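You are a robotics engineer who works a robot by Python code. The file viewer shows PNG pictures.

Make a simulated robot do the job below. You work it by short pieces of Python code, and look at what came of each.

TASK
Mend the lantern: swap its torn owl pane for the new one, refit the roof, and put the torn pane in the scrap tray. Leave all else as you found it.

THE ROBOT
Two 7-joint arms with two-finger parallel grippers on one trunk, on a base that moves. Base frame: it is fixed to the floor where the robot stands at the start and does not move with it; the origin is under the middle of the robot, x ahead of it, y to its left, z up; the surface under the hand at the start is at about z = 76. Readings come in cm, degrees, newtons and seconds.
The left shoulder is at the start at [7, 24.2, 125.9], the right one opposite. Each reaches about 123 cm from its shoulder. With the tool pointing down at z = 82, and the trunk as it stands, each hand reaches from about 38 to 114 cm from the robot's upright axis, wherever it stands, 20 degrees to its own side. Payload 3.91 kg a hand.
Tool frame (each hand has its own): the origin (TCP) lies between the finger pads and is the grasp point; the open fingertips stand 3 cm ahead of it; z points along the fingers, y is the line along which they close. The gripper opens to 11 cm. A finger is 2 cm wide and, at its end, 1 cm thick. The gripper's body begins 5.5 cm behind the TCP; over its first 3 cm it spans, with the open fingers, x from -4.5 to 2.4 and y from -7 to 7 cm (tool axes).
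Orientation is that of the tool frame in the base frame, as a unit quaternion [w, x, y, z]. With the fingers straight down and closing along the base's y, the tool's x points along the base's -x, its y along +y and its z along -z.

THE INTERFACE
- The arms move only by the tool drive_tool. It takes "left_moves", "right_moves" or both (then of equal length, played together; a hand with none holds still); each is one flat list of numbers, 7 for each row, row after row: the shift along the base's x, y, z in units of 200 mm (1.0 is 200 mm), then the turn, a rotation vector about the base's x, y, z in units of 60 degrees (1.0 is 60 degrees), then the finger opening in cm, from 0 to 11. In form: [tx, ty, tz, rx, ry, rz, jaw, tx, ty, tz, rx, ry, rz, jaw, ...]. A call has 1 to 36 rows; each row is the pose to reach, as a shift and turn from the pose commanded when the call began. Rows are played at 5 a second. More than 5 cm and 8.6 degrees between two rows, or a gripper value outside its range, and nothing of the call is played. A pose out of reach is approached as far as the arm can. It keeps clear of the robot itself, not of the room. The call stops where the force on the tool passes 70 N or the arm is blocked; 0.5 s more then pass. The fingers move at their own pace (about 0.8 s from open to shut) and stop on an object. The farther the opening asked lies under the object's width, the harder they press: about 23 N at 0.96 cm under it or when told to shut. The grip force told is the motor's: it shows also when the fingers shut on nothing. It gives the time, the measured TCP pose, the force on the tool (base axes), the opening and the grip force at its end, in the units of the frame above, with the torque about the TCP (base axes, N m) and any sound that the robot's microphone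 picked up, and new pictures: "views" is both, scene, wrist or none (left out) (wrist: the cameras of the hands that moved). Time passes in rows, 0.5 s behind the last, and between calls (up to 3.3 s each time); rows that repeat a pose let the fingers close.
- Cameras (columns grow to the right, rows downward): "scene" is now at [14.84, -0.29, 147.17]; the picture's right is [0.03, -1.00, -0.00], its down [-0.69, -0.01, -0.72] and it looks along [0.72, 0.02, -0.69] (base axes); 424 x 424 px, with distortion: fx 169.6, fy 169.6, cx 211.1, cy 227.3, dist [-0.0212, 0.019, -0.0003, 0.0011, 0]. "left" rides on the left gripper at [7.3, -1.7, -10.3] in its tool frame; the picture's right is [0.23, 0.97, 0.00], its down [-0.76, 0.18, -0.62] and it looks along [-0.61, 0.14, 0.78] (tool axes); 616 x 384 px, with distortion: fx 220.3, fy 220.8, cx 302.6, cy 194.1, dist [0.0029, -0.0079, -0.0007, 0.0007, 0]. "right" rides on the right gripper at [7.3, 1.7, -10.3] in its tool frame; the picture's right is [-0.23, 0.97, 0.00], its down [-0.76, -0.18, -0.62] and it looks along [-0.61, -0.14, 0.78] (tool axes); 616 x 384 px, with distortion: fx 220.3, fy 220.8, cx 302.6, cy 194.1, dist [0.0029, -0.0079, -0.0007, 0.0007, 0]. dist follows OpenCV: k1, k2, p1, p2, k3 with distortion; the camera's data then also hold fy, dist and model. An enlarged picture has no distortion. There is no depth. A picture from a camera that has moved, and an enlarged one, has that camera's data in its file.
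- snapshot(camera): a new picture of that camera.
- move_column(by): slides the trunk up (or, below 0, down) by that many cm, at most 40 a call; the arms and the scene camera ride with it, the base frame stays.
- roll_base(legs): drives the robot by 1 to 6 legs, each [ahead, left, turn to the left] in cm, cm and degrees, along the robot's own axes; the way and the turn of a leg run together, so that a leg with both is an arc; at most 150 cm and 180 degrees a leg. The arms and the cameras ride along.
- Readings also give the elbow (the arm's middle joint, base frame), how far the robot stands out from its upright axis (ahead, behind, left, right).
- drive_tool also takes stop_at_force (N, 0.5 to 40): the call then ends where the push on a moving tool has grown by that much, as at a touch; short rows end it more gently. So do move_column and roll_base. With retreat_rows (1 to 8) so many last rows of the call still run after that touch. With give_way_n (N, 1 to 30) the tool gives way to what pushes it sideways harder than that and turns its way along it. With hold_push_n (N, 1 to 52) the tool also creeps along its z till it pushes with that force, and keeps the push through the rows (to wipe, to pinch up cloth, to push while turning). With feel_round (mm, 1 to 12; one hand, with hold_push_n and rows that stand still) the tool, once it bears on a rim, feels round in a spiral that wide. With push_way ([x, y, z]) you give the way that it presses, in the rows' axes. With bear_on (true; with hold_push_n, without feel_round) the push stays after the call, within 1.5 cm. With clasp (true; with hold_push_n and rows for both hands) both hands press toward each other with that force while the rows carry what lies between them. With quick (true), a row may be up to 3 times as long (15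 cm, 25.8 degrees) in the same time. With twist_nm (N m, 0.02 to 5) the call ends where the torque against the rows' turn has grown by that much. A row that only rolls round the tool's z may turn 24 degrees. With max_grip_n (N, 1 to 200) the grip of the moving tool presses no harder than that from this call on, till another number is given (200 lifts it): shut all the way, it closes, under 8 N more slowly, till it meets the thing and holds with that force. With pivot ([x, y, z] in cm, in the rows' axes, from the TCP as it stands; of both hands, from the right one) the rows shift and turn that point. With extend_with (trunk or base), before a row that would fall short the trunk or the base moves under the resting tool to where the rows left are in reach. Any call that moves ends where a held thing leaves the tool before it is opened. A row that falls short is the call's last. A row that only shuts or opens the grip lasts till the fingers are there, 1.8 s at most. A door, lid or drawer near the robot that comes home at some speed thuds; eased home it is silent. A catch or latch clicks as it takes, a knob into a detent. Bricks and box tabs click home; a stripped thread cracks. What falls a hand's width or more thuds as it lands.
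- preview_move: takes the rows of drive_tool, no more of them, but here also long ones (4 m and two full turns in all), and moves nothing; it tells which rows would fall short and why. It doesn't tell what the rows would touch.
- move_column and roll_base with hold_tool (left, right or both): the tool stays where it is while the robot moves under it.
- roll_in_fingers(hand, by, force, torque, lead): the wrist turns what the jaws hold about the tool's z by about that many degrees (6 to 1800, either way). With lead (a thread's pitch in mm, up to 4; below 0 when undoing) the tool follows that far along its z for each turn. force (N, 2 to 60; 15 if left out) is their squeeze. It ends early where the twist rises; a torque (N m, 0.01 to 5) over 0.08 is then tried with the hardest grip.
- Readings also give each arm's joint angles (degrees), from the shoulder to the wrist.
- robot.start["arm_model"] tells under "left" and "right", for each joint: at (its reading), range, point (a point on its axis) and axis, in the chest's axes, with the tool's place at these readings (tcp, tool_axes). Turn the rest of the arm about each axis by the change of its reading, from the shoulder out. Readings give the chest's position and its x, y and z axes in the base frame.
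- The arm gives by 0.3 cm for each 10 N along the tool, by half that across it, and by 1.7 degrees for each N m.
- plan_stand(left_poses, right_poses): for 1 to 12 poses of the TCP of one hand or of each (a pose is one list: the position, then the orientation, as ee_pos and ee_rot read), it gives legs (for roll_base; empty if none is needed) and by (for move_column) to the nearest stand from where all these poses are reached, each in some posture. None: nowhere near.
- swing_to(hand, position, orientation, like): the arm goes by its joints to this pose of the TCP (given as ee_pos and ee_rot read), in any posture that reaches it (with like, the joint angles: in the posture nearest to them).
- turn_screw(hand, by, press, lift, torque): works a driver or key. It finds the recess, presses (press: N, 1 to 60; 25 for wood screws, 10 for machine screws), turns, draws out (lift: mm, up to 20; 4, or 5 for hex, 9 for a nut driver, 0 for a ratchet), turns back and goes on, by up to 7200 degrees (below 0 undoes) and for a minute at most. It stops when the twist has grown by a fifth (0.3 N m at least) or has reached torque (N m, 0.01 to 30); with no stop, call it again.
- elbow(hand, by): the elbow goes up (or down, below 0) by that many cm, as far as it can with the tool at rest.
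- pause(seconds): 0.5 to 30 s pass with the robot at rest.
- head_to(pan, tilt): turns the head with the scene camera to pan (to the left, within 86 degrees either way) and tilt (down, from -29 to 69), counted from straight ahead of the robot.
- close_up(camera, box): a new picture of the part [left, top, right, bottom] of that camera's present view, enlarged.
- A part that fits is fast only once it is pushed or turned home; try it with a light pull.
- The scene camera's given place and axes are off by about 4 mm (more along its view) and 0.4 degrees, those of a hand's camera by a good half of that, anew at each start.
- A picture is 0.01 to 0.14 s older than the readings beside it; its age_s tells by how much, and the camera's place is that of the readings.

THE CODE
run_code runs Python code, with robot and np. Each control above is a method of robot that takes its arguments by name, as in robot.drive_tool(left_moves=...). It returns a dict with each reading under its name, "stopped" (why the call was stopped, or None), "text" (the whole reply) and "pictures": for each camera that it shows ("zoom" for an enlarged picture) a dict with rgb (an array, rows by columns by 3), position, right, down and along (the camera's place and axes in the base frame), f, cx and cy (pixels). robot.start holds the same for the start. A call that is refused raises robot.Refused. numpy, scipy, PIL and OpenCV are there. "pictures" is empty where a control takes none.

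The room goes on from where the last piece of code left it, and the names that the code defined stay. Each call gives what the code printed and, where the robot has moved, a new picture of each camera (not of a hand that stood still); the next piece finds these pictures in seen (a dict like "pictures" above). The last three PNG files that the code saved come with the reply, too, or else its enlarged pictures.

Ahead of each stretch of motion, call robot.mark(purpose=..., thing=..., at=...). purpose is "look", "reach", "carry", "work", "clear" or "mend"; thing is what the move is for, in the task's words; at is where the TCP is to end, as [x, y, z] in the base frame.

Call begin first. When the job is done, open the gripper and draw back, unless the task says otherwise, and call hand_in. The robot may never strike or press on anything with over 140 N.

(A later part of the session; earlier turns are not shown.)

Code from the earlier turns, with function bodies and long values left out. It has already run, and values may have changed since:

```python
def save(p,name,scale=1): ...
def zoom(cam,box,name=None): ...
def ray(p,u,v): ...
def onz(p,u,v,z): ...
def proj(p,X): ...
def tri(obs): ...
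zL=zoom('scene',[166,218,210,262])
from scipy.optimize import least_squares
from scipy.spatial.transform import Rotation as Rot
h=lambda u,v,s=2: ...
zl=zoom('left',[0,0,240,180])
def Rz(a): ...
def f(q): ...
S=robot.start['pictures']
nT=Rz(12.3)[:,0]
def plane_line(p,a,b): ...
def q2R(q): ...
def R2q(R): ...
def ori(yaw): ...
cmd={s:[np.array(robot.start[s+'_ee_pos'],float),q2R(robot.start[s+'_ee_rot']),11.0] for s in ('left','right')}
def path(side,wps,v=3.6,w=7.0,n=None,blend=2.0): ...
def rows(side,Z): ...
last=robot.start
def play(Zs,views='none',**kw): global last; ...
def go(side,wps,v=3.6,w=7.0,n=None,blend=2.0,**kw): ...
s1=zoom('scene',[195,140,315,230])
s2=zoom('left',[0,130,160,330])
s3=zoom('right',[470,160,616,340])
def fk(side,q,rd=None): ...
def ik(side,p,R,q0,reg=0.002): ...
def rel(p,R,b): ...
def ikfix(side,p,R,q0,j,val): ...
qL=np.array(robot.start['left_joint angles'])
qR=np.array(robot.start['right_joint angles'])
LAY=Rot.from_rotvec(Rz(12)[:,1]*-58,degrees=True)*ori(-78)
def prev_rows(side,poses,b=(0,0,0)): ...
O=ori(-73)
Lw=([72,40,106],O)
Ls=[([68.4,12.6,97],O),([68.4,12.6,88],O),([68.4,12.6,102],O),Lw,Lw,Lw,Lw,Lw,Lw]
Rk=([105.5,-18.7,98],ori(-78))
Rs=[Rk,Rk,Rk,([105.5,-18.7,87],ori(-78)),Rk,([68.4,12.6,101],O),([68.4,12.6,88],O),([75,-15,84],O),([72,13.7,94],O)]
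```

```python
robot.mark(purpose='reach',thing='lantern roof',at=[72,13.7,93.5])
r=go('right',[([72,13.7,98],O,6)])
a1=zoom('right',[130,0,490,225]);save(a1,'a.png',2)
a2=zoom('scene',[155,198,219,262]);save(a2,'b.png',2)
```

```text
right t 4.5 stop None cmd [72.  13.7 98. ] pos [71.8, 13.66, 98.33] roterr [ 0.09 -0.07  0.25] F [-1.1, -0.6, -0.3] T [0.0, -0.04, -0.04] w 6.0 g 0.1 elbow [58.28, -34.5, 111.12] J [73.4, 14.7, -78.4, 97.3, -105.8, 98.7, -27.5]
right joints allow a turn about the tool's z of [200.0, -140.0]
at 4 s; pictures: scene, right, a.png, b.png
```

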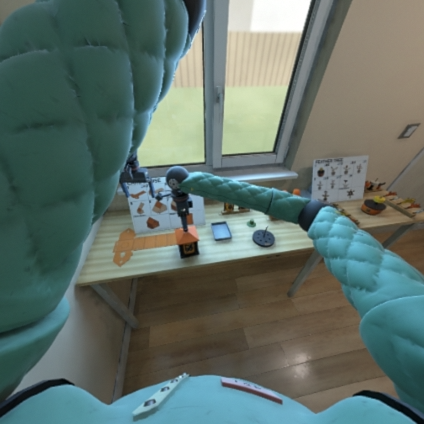

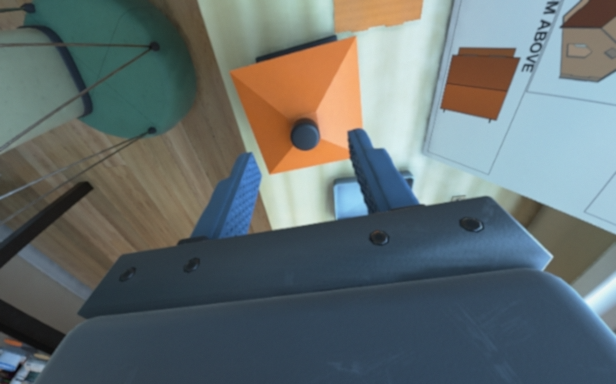

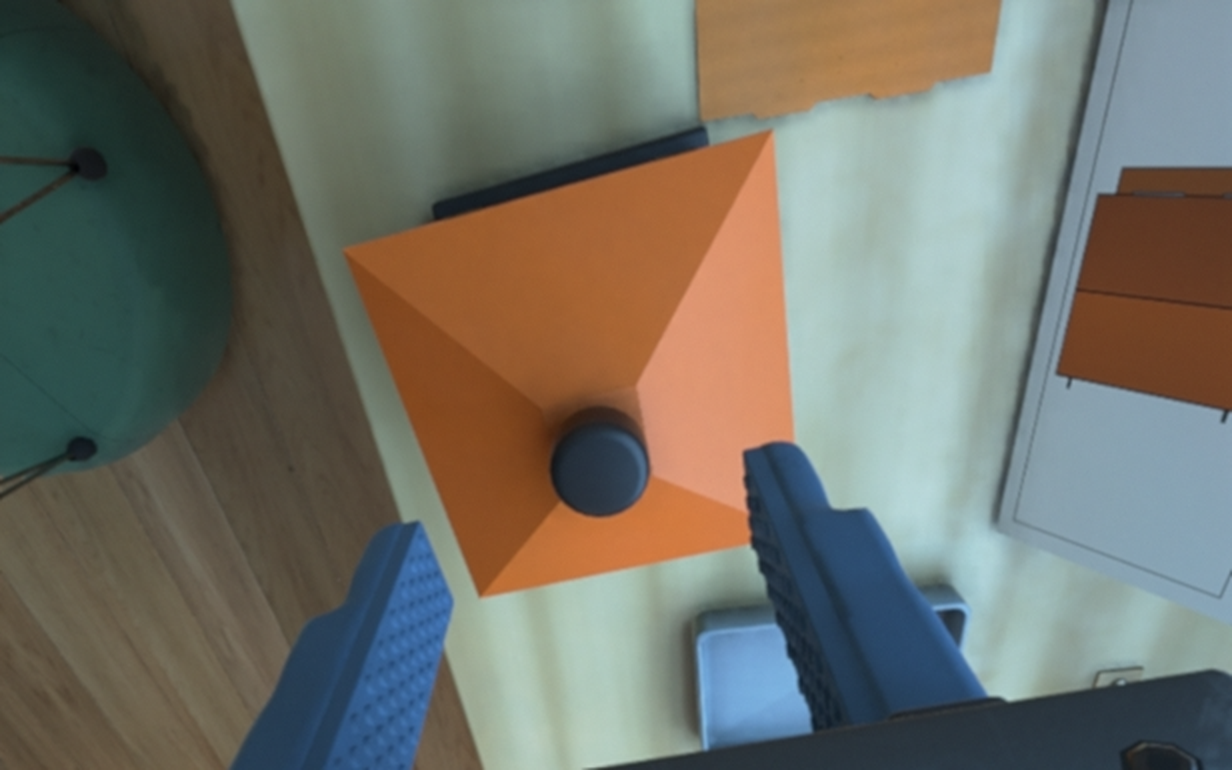

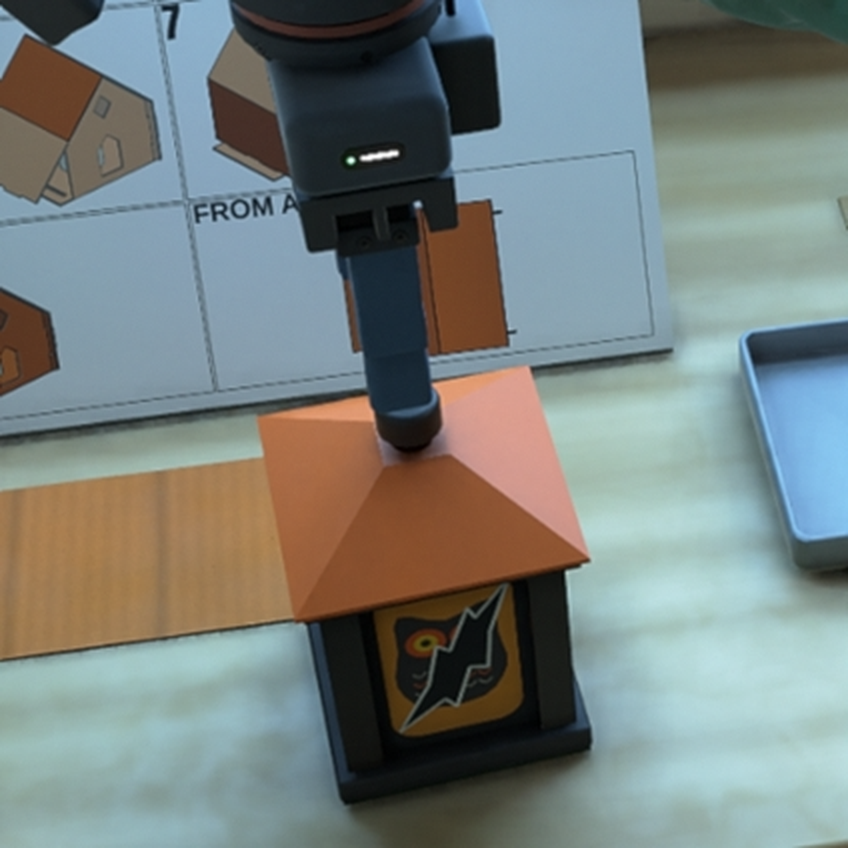

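```python
print(last['text'])
for n,u1,u2 in [('FL',(296,618),(344,251)),('BL',(258,417),(773,130)),('FR',(591,560),(481,597))]:
    print(n,tri([(a2,*h(*u1)),(a1,*h(*u2))]))
print('knob',tri([(zL,*h(367,195)),(a1,*h(600,469))]))
print('flat BL',tri([(zL,*h(320,228)),(a1,*h(636,386))]))
print('flat FL',tri([(zL,*h(333,294)),(a1,*h(541,408))]))
print('base FL top',tri([(zL,*h(275,755)),(a1,*h(433,205))]))
print('net',tri([(zl,*h(975,56)),(a1,*h(702,121))]),tri([(zl,*h(1030,372)),(a1,*h(991,71))]))
def f(q):
    cx,cy,yaw,r,zr_,zk=q
    W=lambda x,y,z:Rz(yaw)@np.array([x,y,0])+[cx,cy,z]
    pts=[(a2,W(r,r,zr_),(258,417)),(a2,W(r,-r,zr_),(529,366)),(a2,W(-r,-r,zr_),(591,560)),(a2,W(-r,r,zr_),(296,618)),(zL,W(0,0,zk),(367,195)),
     (a1,W(-r,r,zr_),(344,251)),(a1,W(r,r,zr_),(773,130)),(a1,W(-r,-r,zr_),(481,597)),(a1,W(0,0,zk),(600,470))]
    return np.concatenate([proj(p,X)[0]-h(*uv) for p,X,uv in pts])
s=least_squares(f,[72,13,15,5,88,92]);print(s.x,s.fun)
def tool2w(side,X,rd=None):
    rd=rd or last;return q2R(rd[side+'_ee_rot']).apply(X)+rd[side+'_ee_pos']
print(proj(a1,tool2w('right',[[1,3,3],[-1,3,3],[1,-3,3],[-1,-3,3]]))*2)
print(proj(a2,tool2w('right',[[1,-4,3],[-1,-4,3]]))*2)
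```

```text
time: 4.5
left_ee_pos: [81.64, 34.56, 105.69]
left_ee_rot: [-0.003, -0.002, 1.0, 0.0]
left_wrist_force: [-0.1, 0.6, -0.6]
left_ft_torque: [-0.01, 0.0, 0.02]
left_width: 11.02
left_grasp_force: 0.1
left_joint angles: [127.3, -20.2, 146.1, 97.7, 51.8, 51.9, 134.3]
left_elbow: [49.5, 7.24, 154.48]
right_ee_pos: [71.8, 13.66, 98.33]
right_ee_rot: [0.0, 0.593, 0.805, 0.001]
right_wrist_force: [-1.1, -0.6, -0.3]
right_ft_torque: [0.0, -0.04, -0.04]
right_width: 6.0
right_grasp_force: 0.1
right_joint angles: [73.4, 14.7, -78.4, 97.3, -105.8, 98.7, -27.5]
right_elbow: [58.28, -34.5, 111.12]
right joints allow a turn about the tool's z of: [200.0, -140.0]
trunk travel left (down, up): [-70.4, 23.6]
robot x, y, heading: [-0.06, 0.07, 0.2]
stands out: [88.8, 27.0, 41.7, 42.1]
chest position: [1.42, -0.09, 125.81]
chest axes: [[0.9999, 0.0, -0.0111], [0.0, 1.0, -0.0001], [0.0111, 0.0001, 0.9999]]
head pan, tilt: [1.4, 43.0]
FL (array([65.31, 17.13, 87.69]), [0.0624202873458917, 0.062420287345883854])
BL (array([75.51, 20.33, 87.41]), [0.031557036878282936, 0.03155703687828303])
FR (array([68.45,  7.03, 87.55]), [0.03157415043949948, 0.03157415043949744])
knob (array([71.97, 13.68, 91.9 ]), [0.06447914782007422, 0.06447914782005959])
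flat BL (array([72.74, 15.14, 90.04]), [0.011393885540961568, 0.011393885540964726])
flat FL (array([70.41, 14.45, 90.08]), [0.0034247634437692192, 0.003424763443756358])
base FL top (array([65.82, 16.9 , 77.42]), [0.09962741748150264, 0.09962741748149802])
net (array([75.14, 20.07, 76.7 ]), [0.018937965055979205, 0.018937965055982643]) (array([84.53, 22.08, 76.94]), [0.044494632017838744, 0.04449463201782228])
[71.96 13.68 17.36  5.31 87.55 91.92] [-0.88 -0.59  0.48 -1.22  0.37 -0.6  -1.15  1.67 -1.12  0.69  1.01  0.01
 -0.75  0.78  0.08 -0.37  0.25  0.87]
[[736.79 464.47]
 [747.56 554.64]
 [436.72 529.26]
 [469.43 609.76]]
[[385.16 414.8 ]
 [444.9  403.4 ]]
at 4 s; pictures: none, as the robot has not moved
```

```python
def sync(s): cmd[s][0]=np.array(last[s+'_ee_pos'],float);cmd[s][1]=q2R(last[s+'_ee_rot'])
sync('right')
O=ori(-72.7)
r=go('right',[([71.96,13.68,93.35],O,4.5)],v=1.5,stop_at_force=6)
if not r['stopped']:
    r=go('right',[(None,None,0)],n=1,max_grip_n=20)
    G0=dict(last)
a3=zoom('right',[130,0,490,225]);save(a3,'a.png',2)
a4=zoom('scene',[155,198,219,262]);save(a4,'b.png',2)
```

```text
right t 7.1 stop None cmd [71.96 13.68 93.35] pos [72.0, 13.64, 93.23] roterr [ 0.2   0.28 -0.05] F [0.5, -0.9, 0.8] T [0.01, 0.0, 0.04] w 4.52 g 0.1 elbow [57.47, -34.61, 109.11] J [70.9, 14.8, -80.7, 95.8, -108.3, 95.7, -28.7]
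right joints allow a turn about the tool's z of [210.0, -140.0]
right t 8.5 stop None cmd [71.96 13.68 93.35] pos [72.0, 13.66, 93.24] roterr [ 0.07  0.09 -0.21] F [2.6, 1.2, -0.4] T [0.01, -0.06, 0.01] w 2.27 g 17.8 elbow [57.47, -34.61, 109.11] J [71.0, 14.8, -80.7, 95.9, -108.5, 95.6, -28.6]
left_mean force [0.37, 0.25, 0.03]
right_mean force [1.11, 0.1, -0.34]
right joints allow a turn about the tool's z of [210.0, -140.0]
at 9 s; pictures: scene, right, a.png, b.png
```

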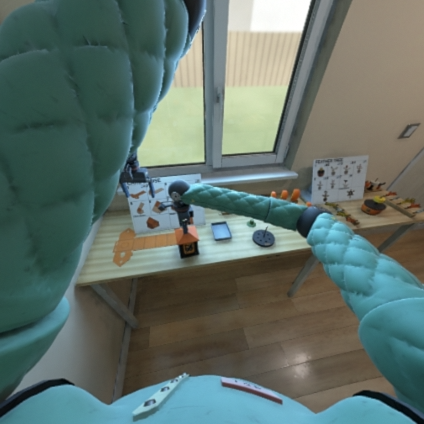

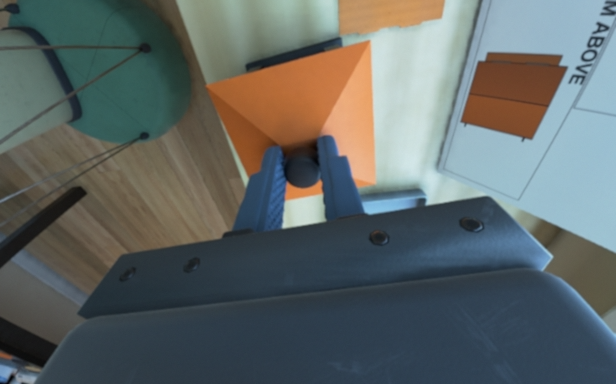

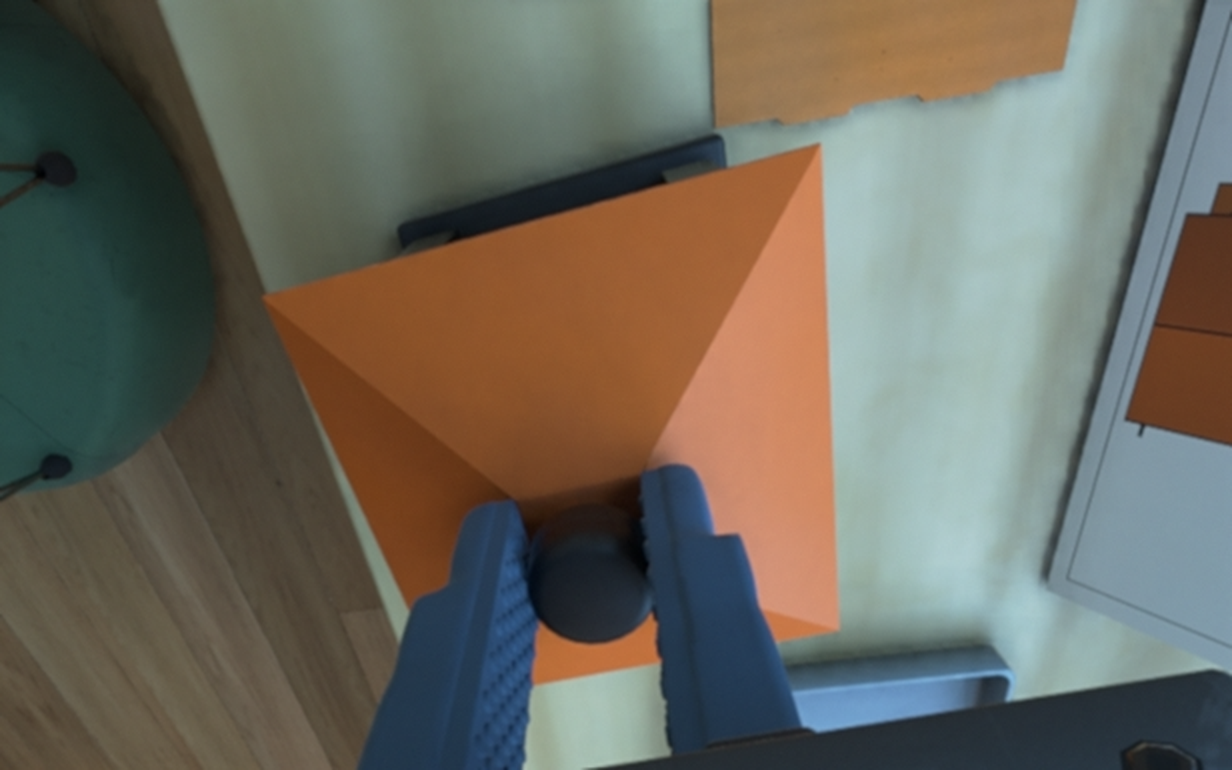

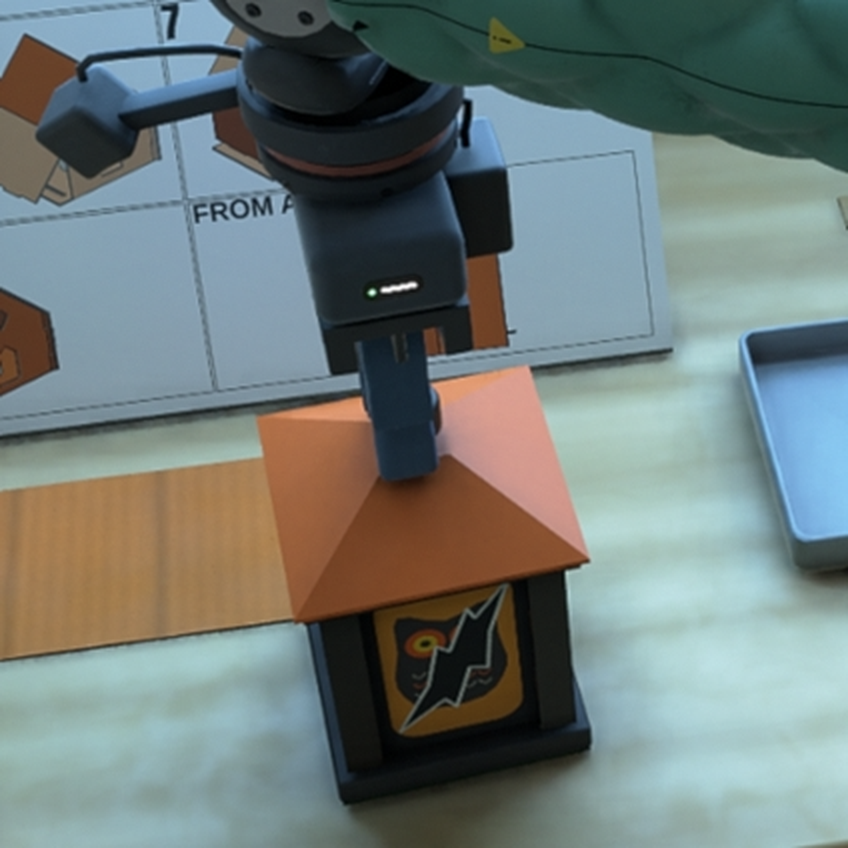

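```python
robot.mark(purpose='carry',thing='lantern roof',at=[75.5,-14.5,83])
r=go('right',[(cmd['right'][0]+[0,0,1.6],None,None)],n=5,stop_at_force=10)
a5=zoom('right',[130,0,490,225]);save(a5,'a.png',2)
a6=zoom('scene',[155,198,219,262]);save(a6,'b.png',2)
```

```text
right t 9.9 stop None cmd [71.96 13.68 94.95] pos [72.04, 13.76, 94.93] roterr [ 0.14  0.18 -0.21] F [-0.5, -0.7, -0.1] T [0.01, 0.01, -0.02] w 2.27 g 18.0 elbow [57.58, -34.27, 110.1] J [71.9, 14.7, -80.1, 96.2, -107.5, 96.5, -28.3]
right joints allow a turn about the tool's z of [210.0, -140.0]
heard pop
at 10 s; pictures: scene, right, a.png, b.png
```

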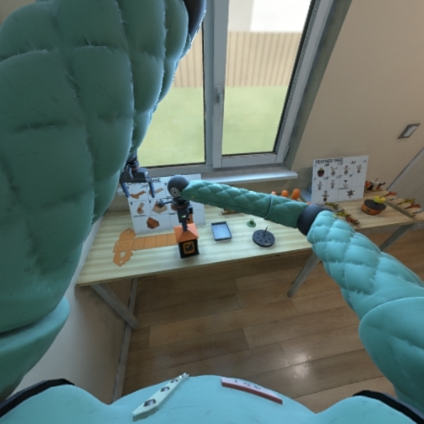

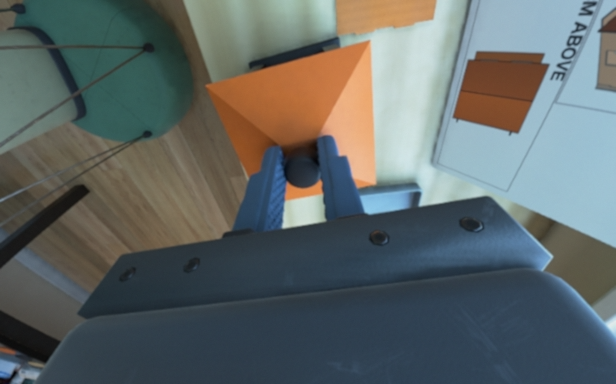

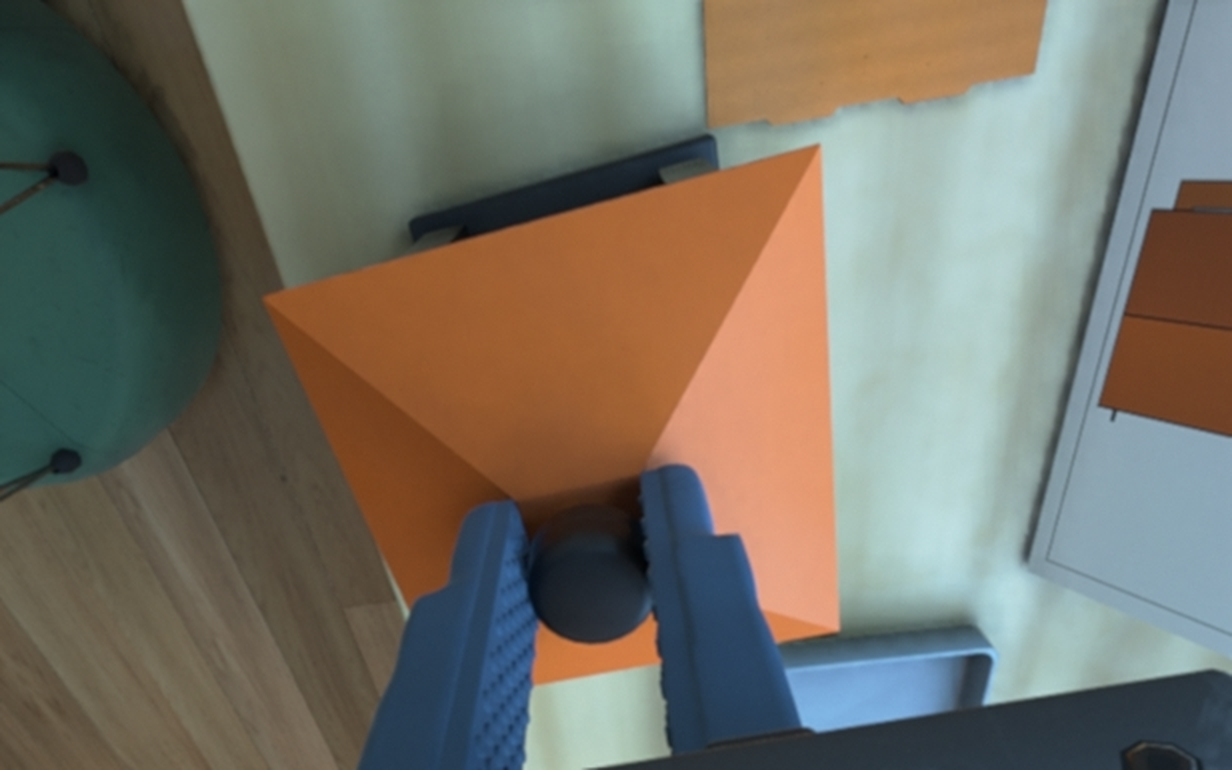

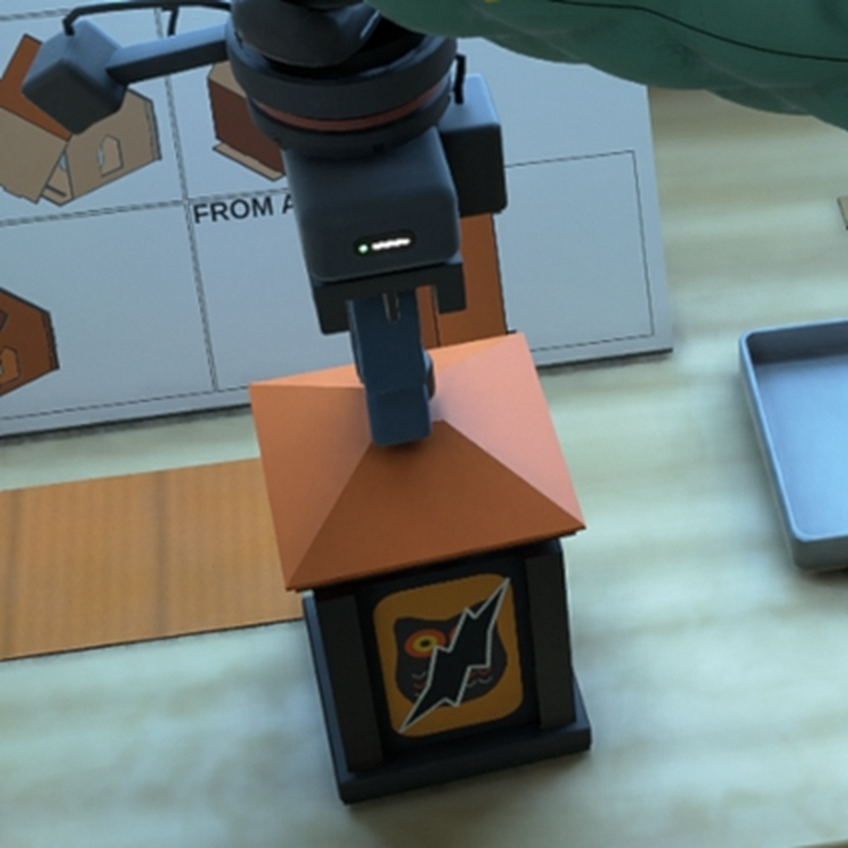

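```python
OT=ori(-77.7)
PARK=np.array([74.3,-15.0])
robot.mark(purpose='carry',thing='lantern roof',at=[74.3,-15,83])
r=go('right',[([72,13.7,98],O,None),([73.3,-3,97],ori(-75),None),([74.3,-15,91],OT,None),([74.3,-15,85.3],OT,None)],v=3.2,blend=3)
a7=zoom('scene',[166,218,210,262]);save(a7,'a.png',2)
a8=zoom('scene',[210,205,274,269]);save(a8,'b.png',2)
a9=zoom('left',[40,0,240,60]);save(a9,'c.png',2)
```

```text
right t 14.0 stop None cmd [ 74.3 -15.   85.3] pos [74.19, -14.89, 85.13] roterr [ 0.07  0.09 -0.12] F [0.7, 0.4, -0.5] T [0.03, 0.01, 0.01] w 2.27 g 18.1 elbow [46.5, -56.54, 107.92] J [64.3, 40.9, -79.3, 103.9, -110.7, 88.2, -40.7]
right joints allow a turn about the tool's z of [230.0, -130.0]
at 14 s; pictures: scene, right, a.png, b.png, c.png
```

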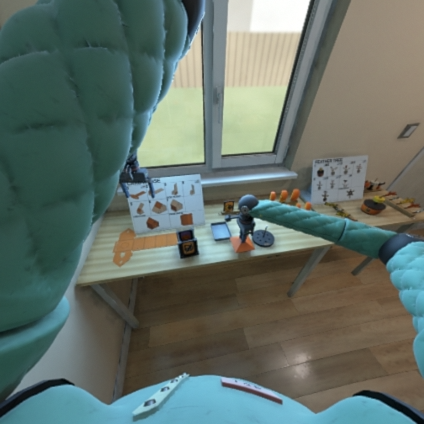

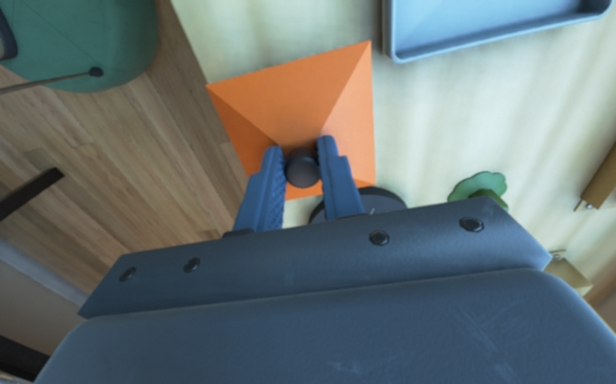

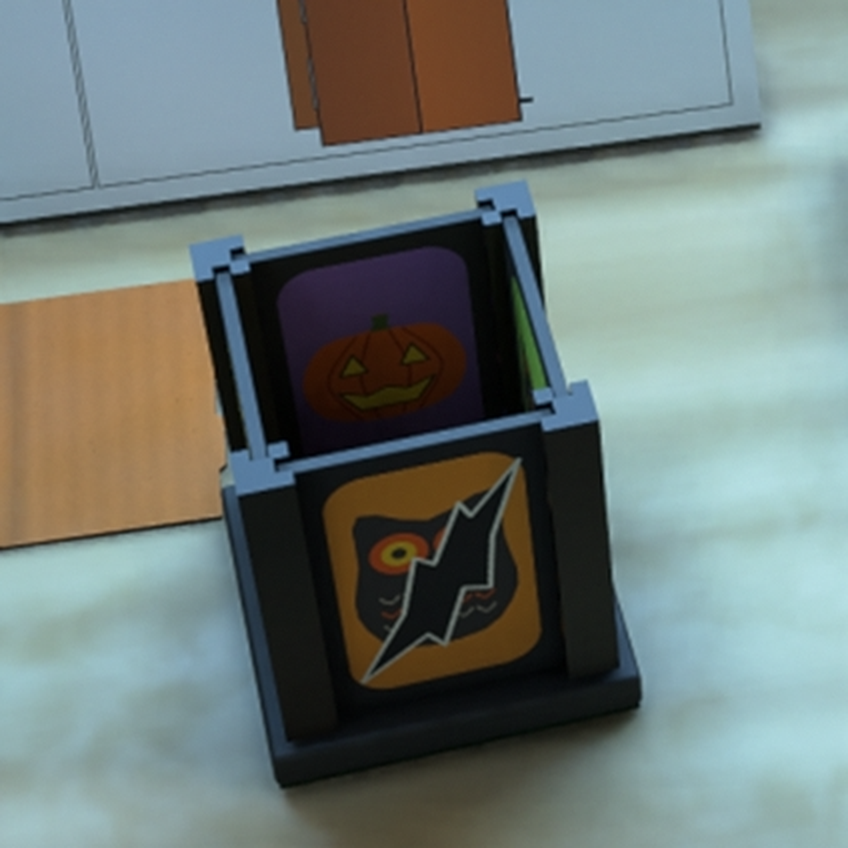

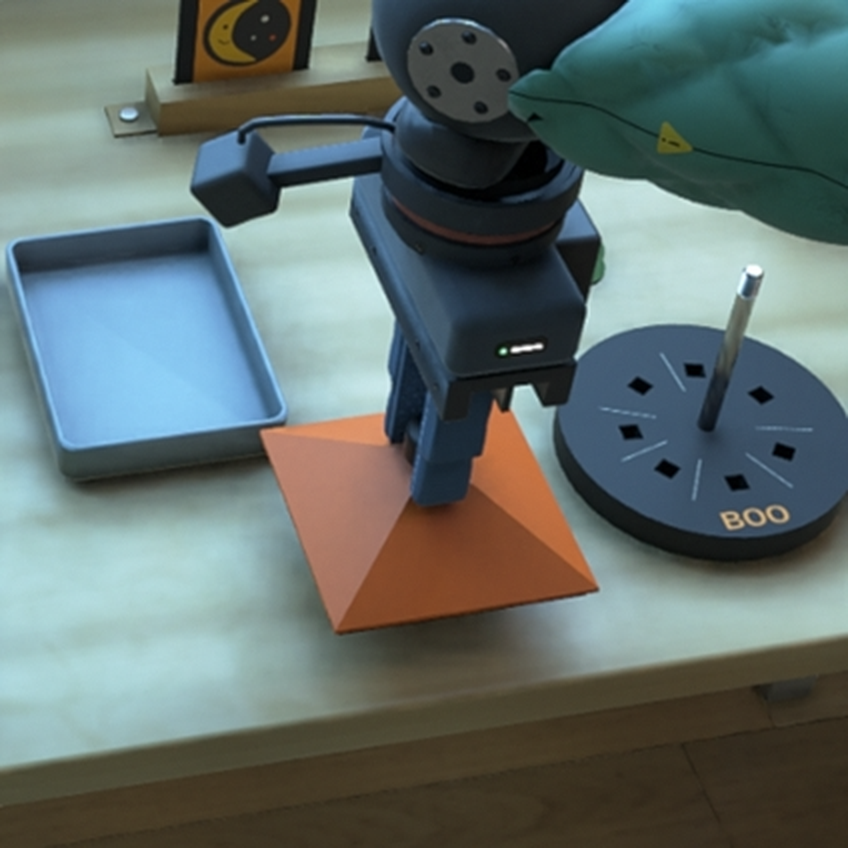

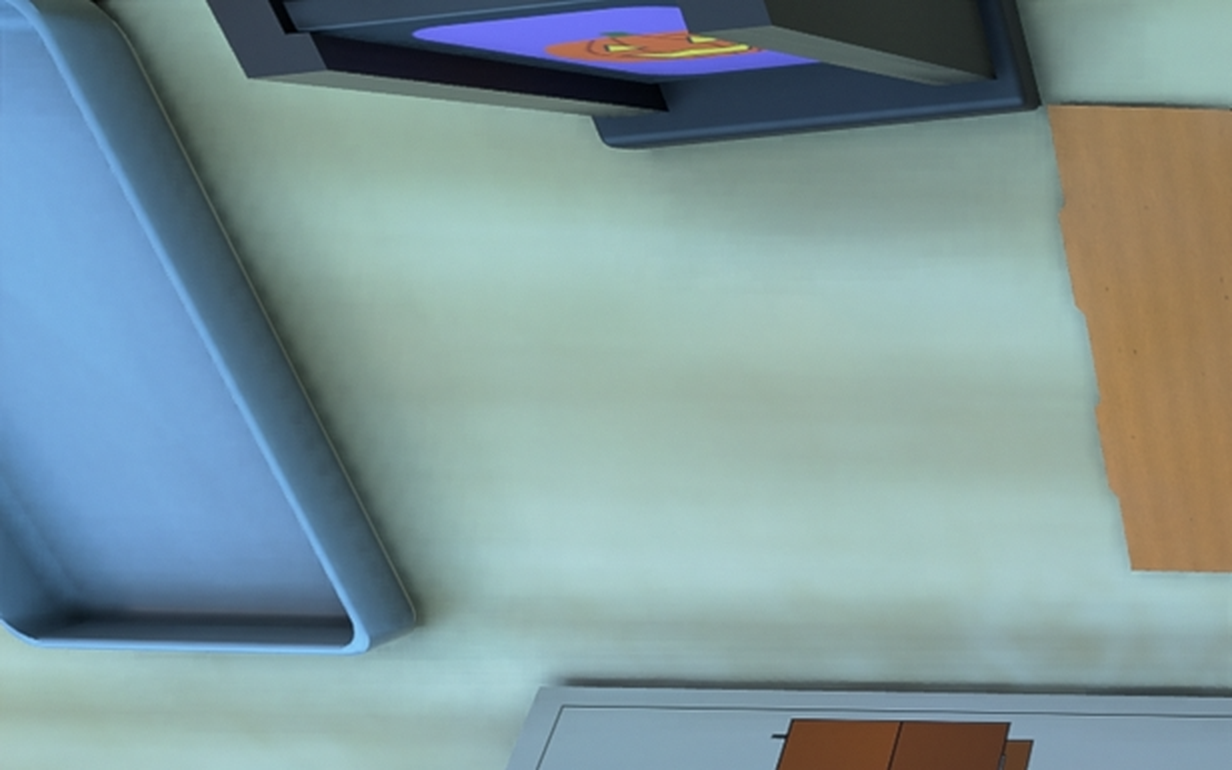

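```python
top0=zoom('scene',[172,223,200,251]);save(top0,'a.png',3)
r=go('right',[([74.3,-15,82.2],None,None)],n=10,stop_at_force=3)
print(r['text'][:200])
a8=zoom('scene',[210,205,274,269]);save(a8,'b.png',2)
```

```text
right t 16.6 stop stopped in row 10 (right hand): the force on the tool changed by as much as was asked; the commanded pose now lies on the row's line, as far along as the tool got cmd [ 74.25 -14.88  82.38] pos [74.25, -14.88, 82.38] roterr [0. 0. 0.] F [0.5, 0.3, -0.4] T [0.0, 0.01, 0.02] w 2.27 g 18.2 elbow [45.81, -56.5, 106.66] J [62.8, 40.4, -80.1, 102.5, -112.3, 86.3, -41.2]
right joints allow a turn about the tool's z of [230.0, -130.0]
stopped in row 10 (right hand) the force on the tool changed by as much as was asked; the commanded pose now lies on the row's line, as far along as the tool got
time: 16.6
left_ee_pos: [81.7, 34.59, 105.69]
left_ee_rot: [-0.003, -0.002, 1.0, 0.0]
left_wrist_force: [0.3, -0.2, 0.0]
left_ft_torque: [0.02, -0.06, -0.04]
left_width: 11.02
left_grasp_force: 0.1
le
at 17 s; pictures: scene, right, a.png, b.png
```

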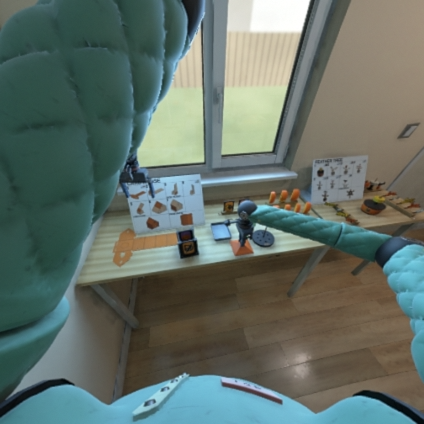

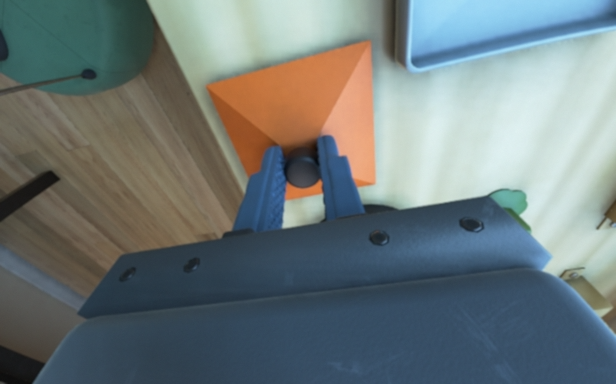

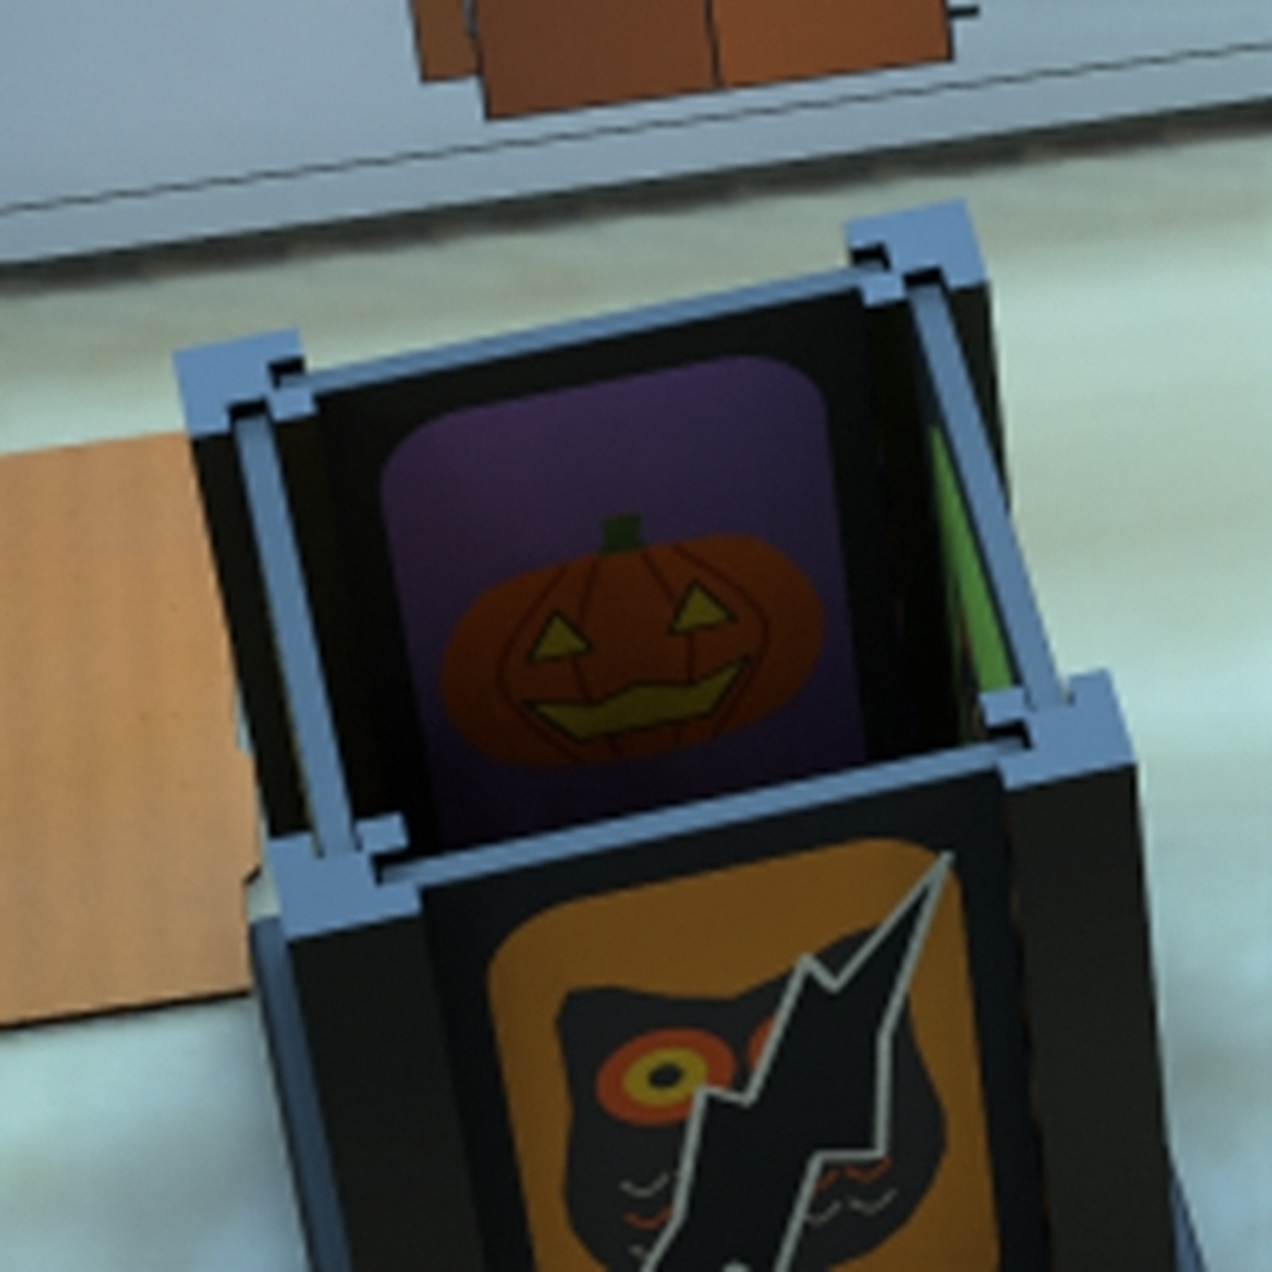

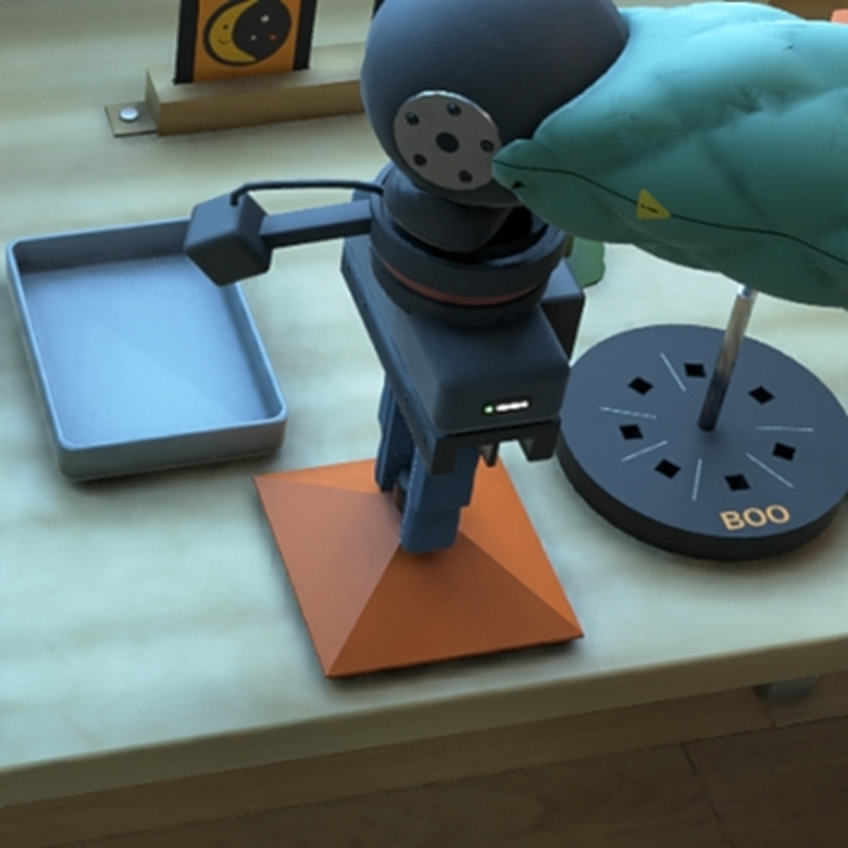

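```python
PK=dict(last)
print(onz(seen['right'],55,175,0))
b1=zoom('right',[0,60,200,384]);save(b1,'a.png',2)
print(b1['position'],b1['f'])
aP=zoom('right',[130,0,490,225])
for uv in [(150,20),(100,90),(20,90),(0,150),(0,300),(0,350)]: print(uv,onz(seen['right'],*uv,0),onz(seen['right'],*uv,20))
```

```text
[-52.86 -66.93   0.  ]
[74.5  -7.51 92.74] 247.4
(150, 20) [23.64 -6.75  0.  ] [34.61 -6.92 20.  ]
(100, 90) [ -5.77 -27.8    0.  ] [ 11.54 -23.42  20.  ]
(20, 90) [-38.99 -26.56   0.  ] [-14.52 -22.45  20.  ]
(0, 150) [-70.92 -52.29   0.  ] [-39.56 -42.64  20.  ]
(0, 300) [-210.58 -202.66    0.  ] [-149.1  -160.57   20.  ]
(0, 350) [-355.1  -353.05    0.  ] [-262.45 -278.53   20.  ]
at 17 s; pictures: a.png
```

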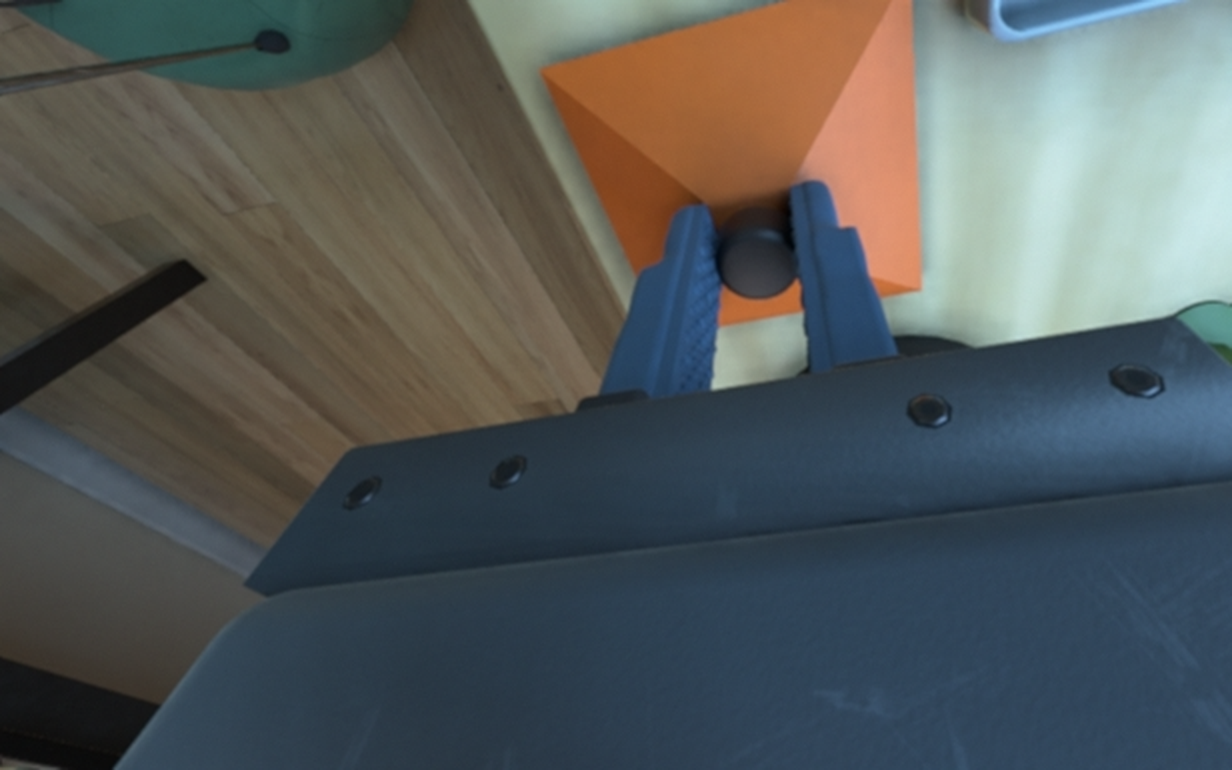

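```python
robot.mark(purpose='clear',thing='lantern roof',at=[81,-7,97])
p=cmd['right'][0].copy()
Z0=np.array([np.r_[p,0,0,0,4.5]])
cmd['right'][2]=4.5
Z=path('right',[(p+[0,0,6],None,4.5),([81,-7,97],OT,3.5)],blend=4)
r=play({'right':np.vstack([Z0,Z])})
roofP0=zoom('scene',[222,222,266,266]);save(roofP0,'a.png',2)
topP0=zoom('scene',[166,218,210,262])
robot.mark(purpose='reach',thing='torn owl pane',at=[68.6,12.6,88])
r=robot.roll_base(legs=[[8,-30,0]]);last=r;print(r['text'])
sync('left');sync('right')
sc=r['pictures']['scene']
def zat(X,size,name=None,scale=2,cam='scene'):
    p=robot.snapshot(camera=cam)['pictures'][cam];u,v=proj(p,X)[0]
    H,W=p['rgb'].shape[:2];sx=size*W/H
    u=min(max(u,sx/2),W-sx/2);v=min(max(v,size/2),H-size/2)
    z=zoom(cam,[int(round(u-sx/2)),int(round(v-size/2)),int(round(u+sx/2)),int(round(v+size/2))])
    if name: save(z,name,scale)
    return z
top1=zat([72,13.7,86],30,'b.png',3)
rack1=zat([105.5,-18.7,82],26,'c.png',3)
```

```text
right t 19.1 stop None cmd [81. -7. 97.] pos [81.22, -7.1, 96.92] roterr [ 0.    0.   -0.12] F [0.1, -0.6, -0.8] T [0.01, 0.0, 0.0] w 3.64 g 0.1 elbow [53.23, -49.27, 112.68] J [72.7, 31.0, -76.0, 95.5, -105.0, 95.9, -40.4]
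right joints allow a turn about the tool's z of [220.0, -130.0]
time: 22.1
left_ee_pos: [89.73, 3.55, 105.71]
left_ee_rot: [-0.004, 0.002, 1.0, -0.001]
left_wrist_force: [-0.2, 0.0, -0.2]
left_ft_torque: [0.03, 0.01, 0.0]
left_width: 11.02
left_grasp_force: 0.1
left_joint angles: [127.2, -20.1, 146.1, 97.6, 51.9, 51.8, 134.2]
left_elbow: [57.78, -22.92, 154.79]
right_ee_pos: [89.11, -38.02, 96.99]
right_ee_rot: [0.002, 0.63, 0.776, 0.0]
right_wrist_force: [-0.5, 0.9, 0.6]
right_ft_torque: [0.0, 0.01, 0.0]
right_width: 3.64
right_grasp_force: 0.1
right_joint angles: [72.7, 31.0, -76.1, 95.5, -105.0, 95.9, -40.3]
right_elbow: [60.55, -79.79, 112.64]
trunk travel left (down, up): [-70.5, 23.5]
robot x, y, heading: [8.01, -30.43, -0.5]
stands out: [88.8, 27.0, 41.6, 58.1]
chest position: [9.44, -30.64, 125.99]
chest axes: [[0.9999, -0.0067, -0.0111], [0.0067, 1.0, 0.0017], [0.0111, -0.0018, 0.9999]]
head pan, tilt: [1.4, 43.0]
at 22 s; pictures: scene, right, left, a.png, b.png, c.png
```

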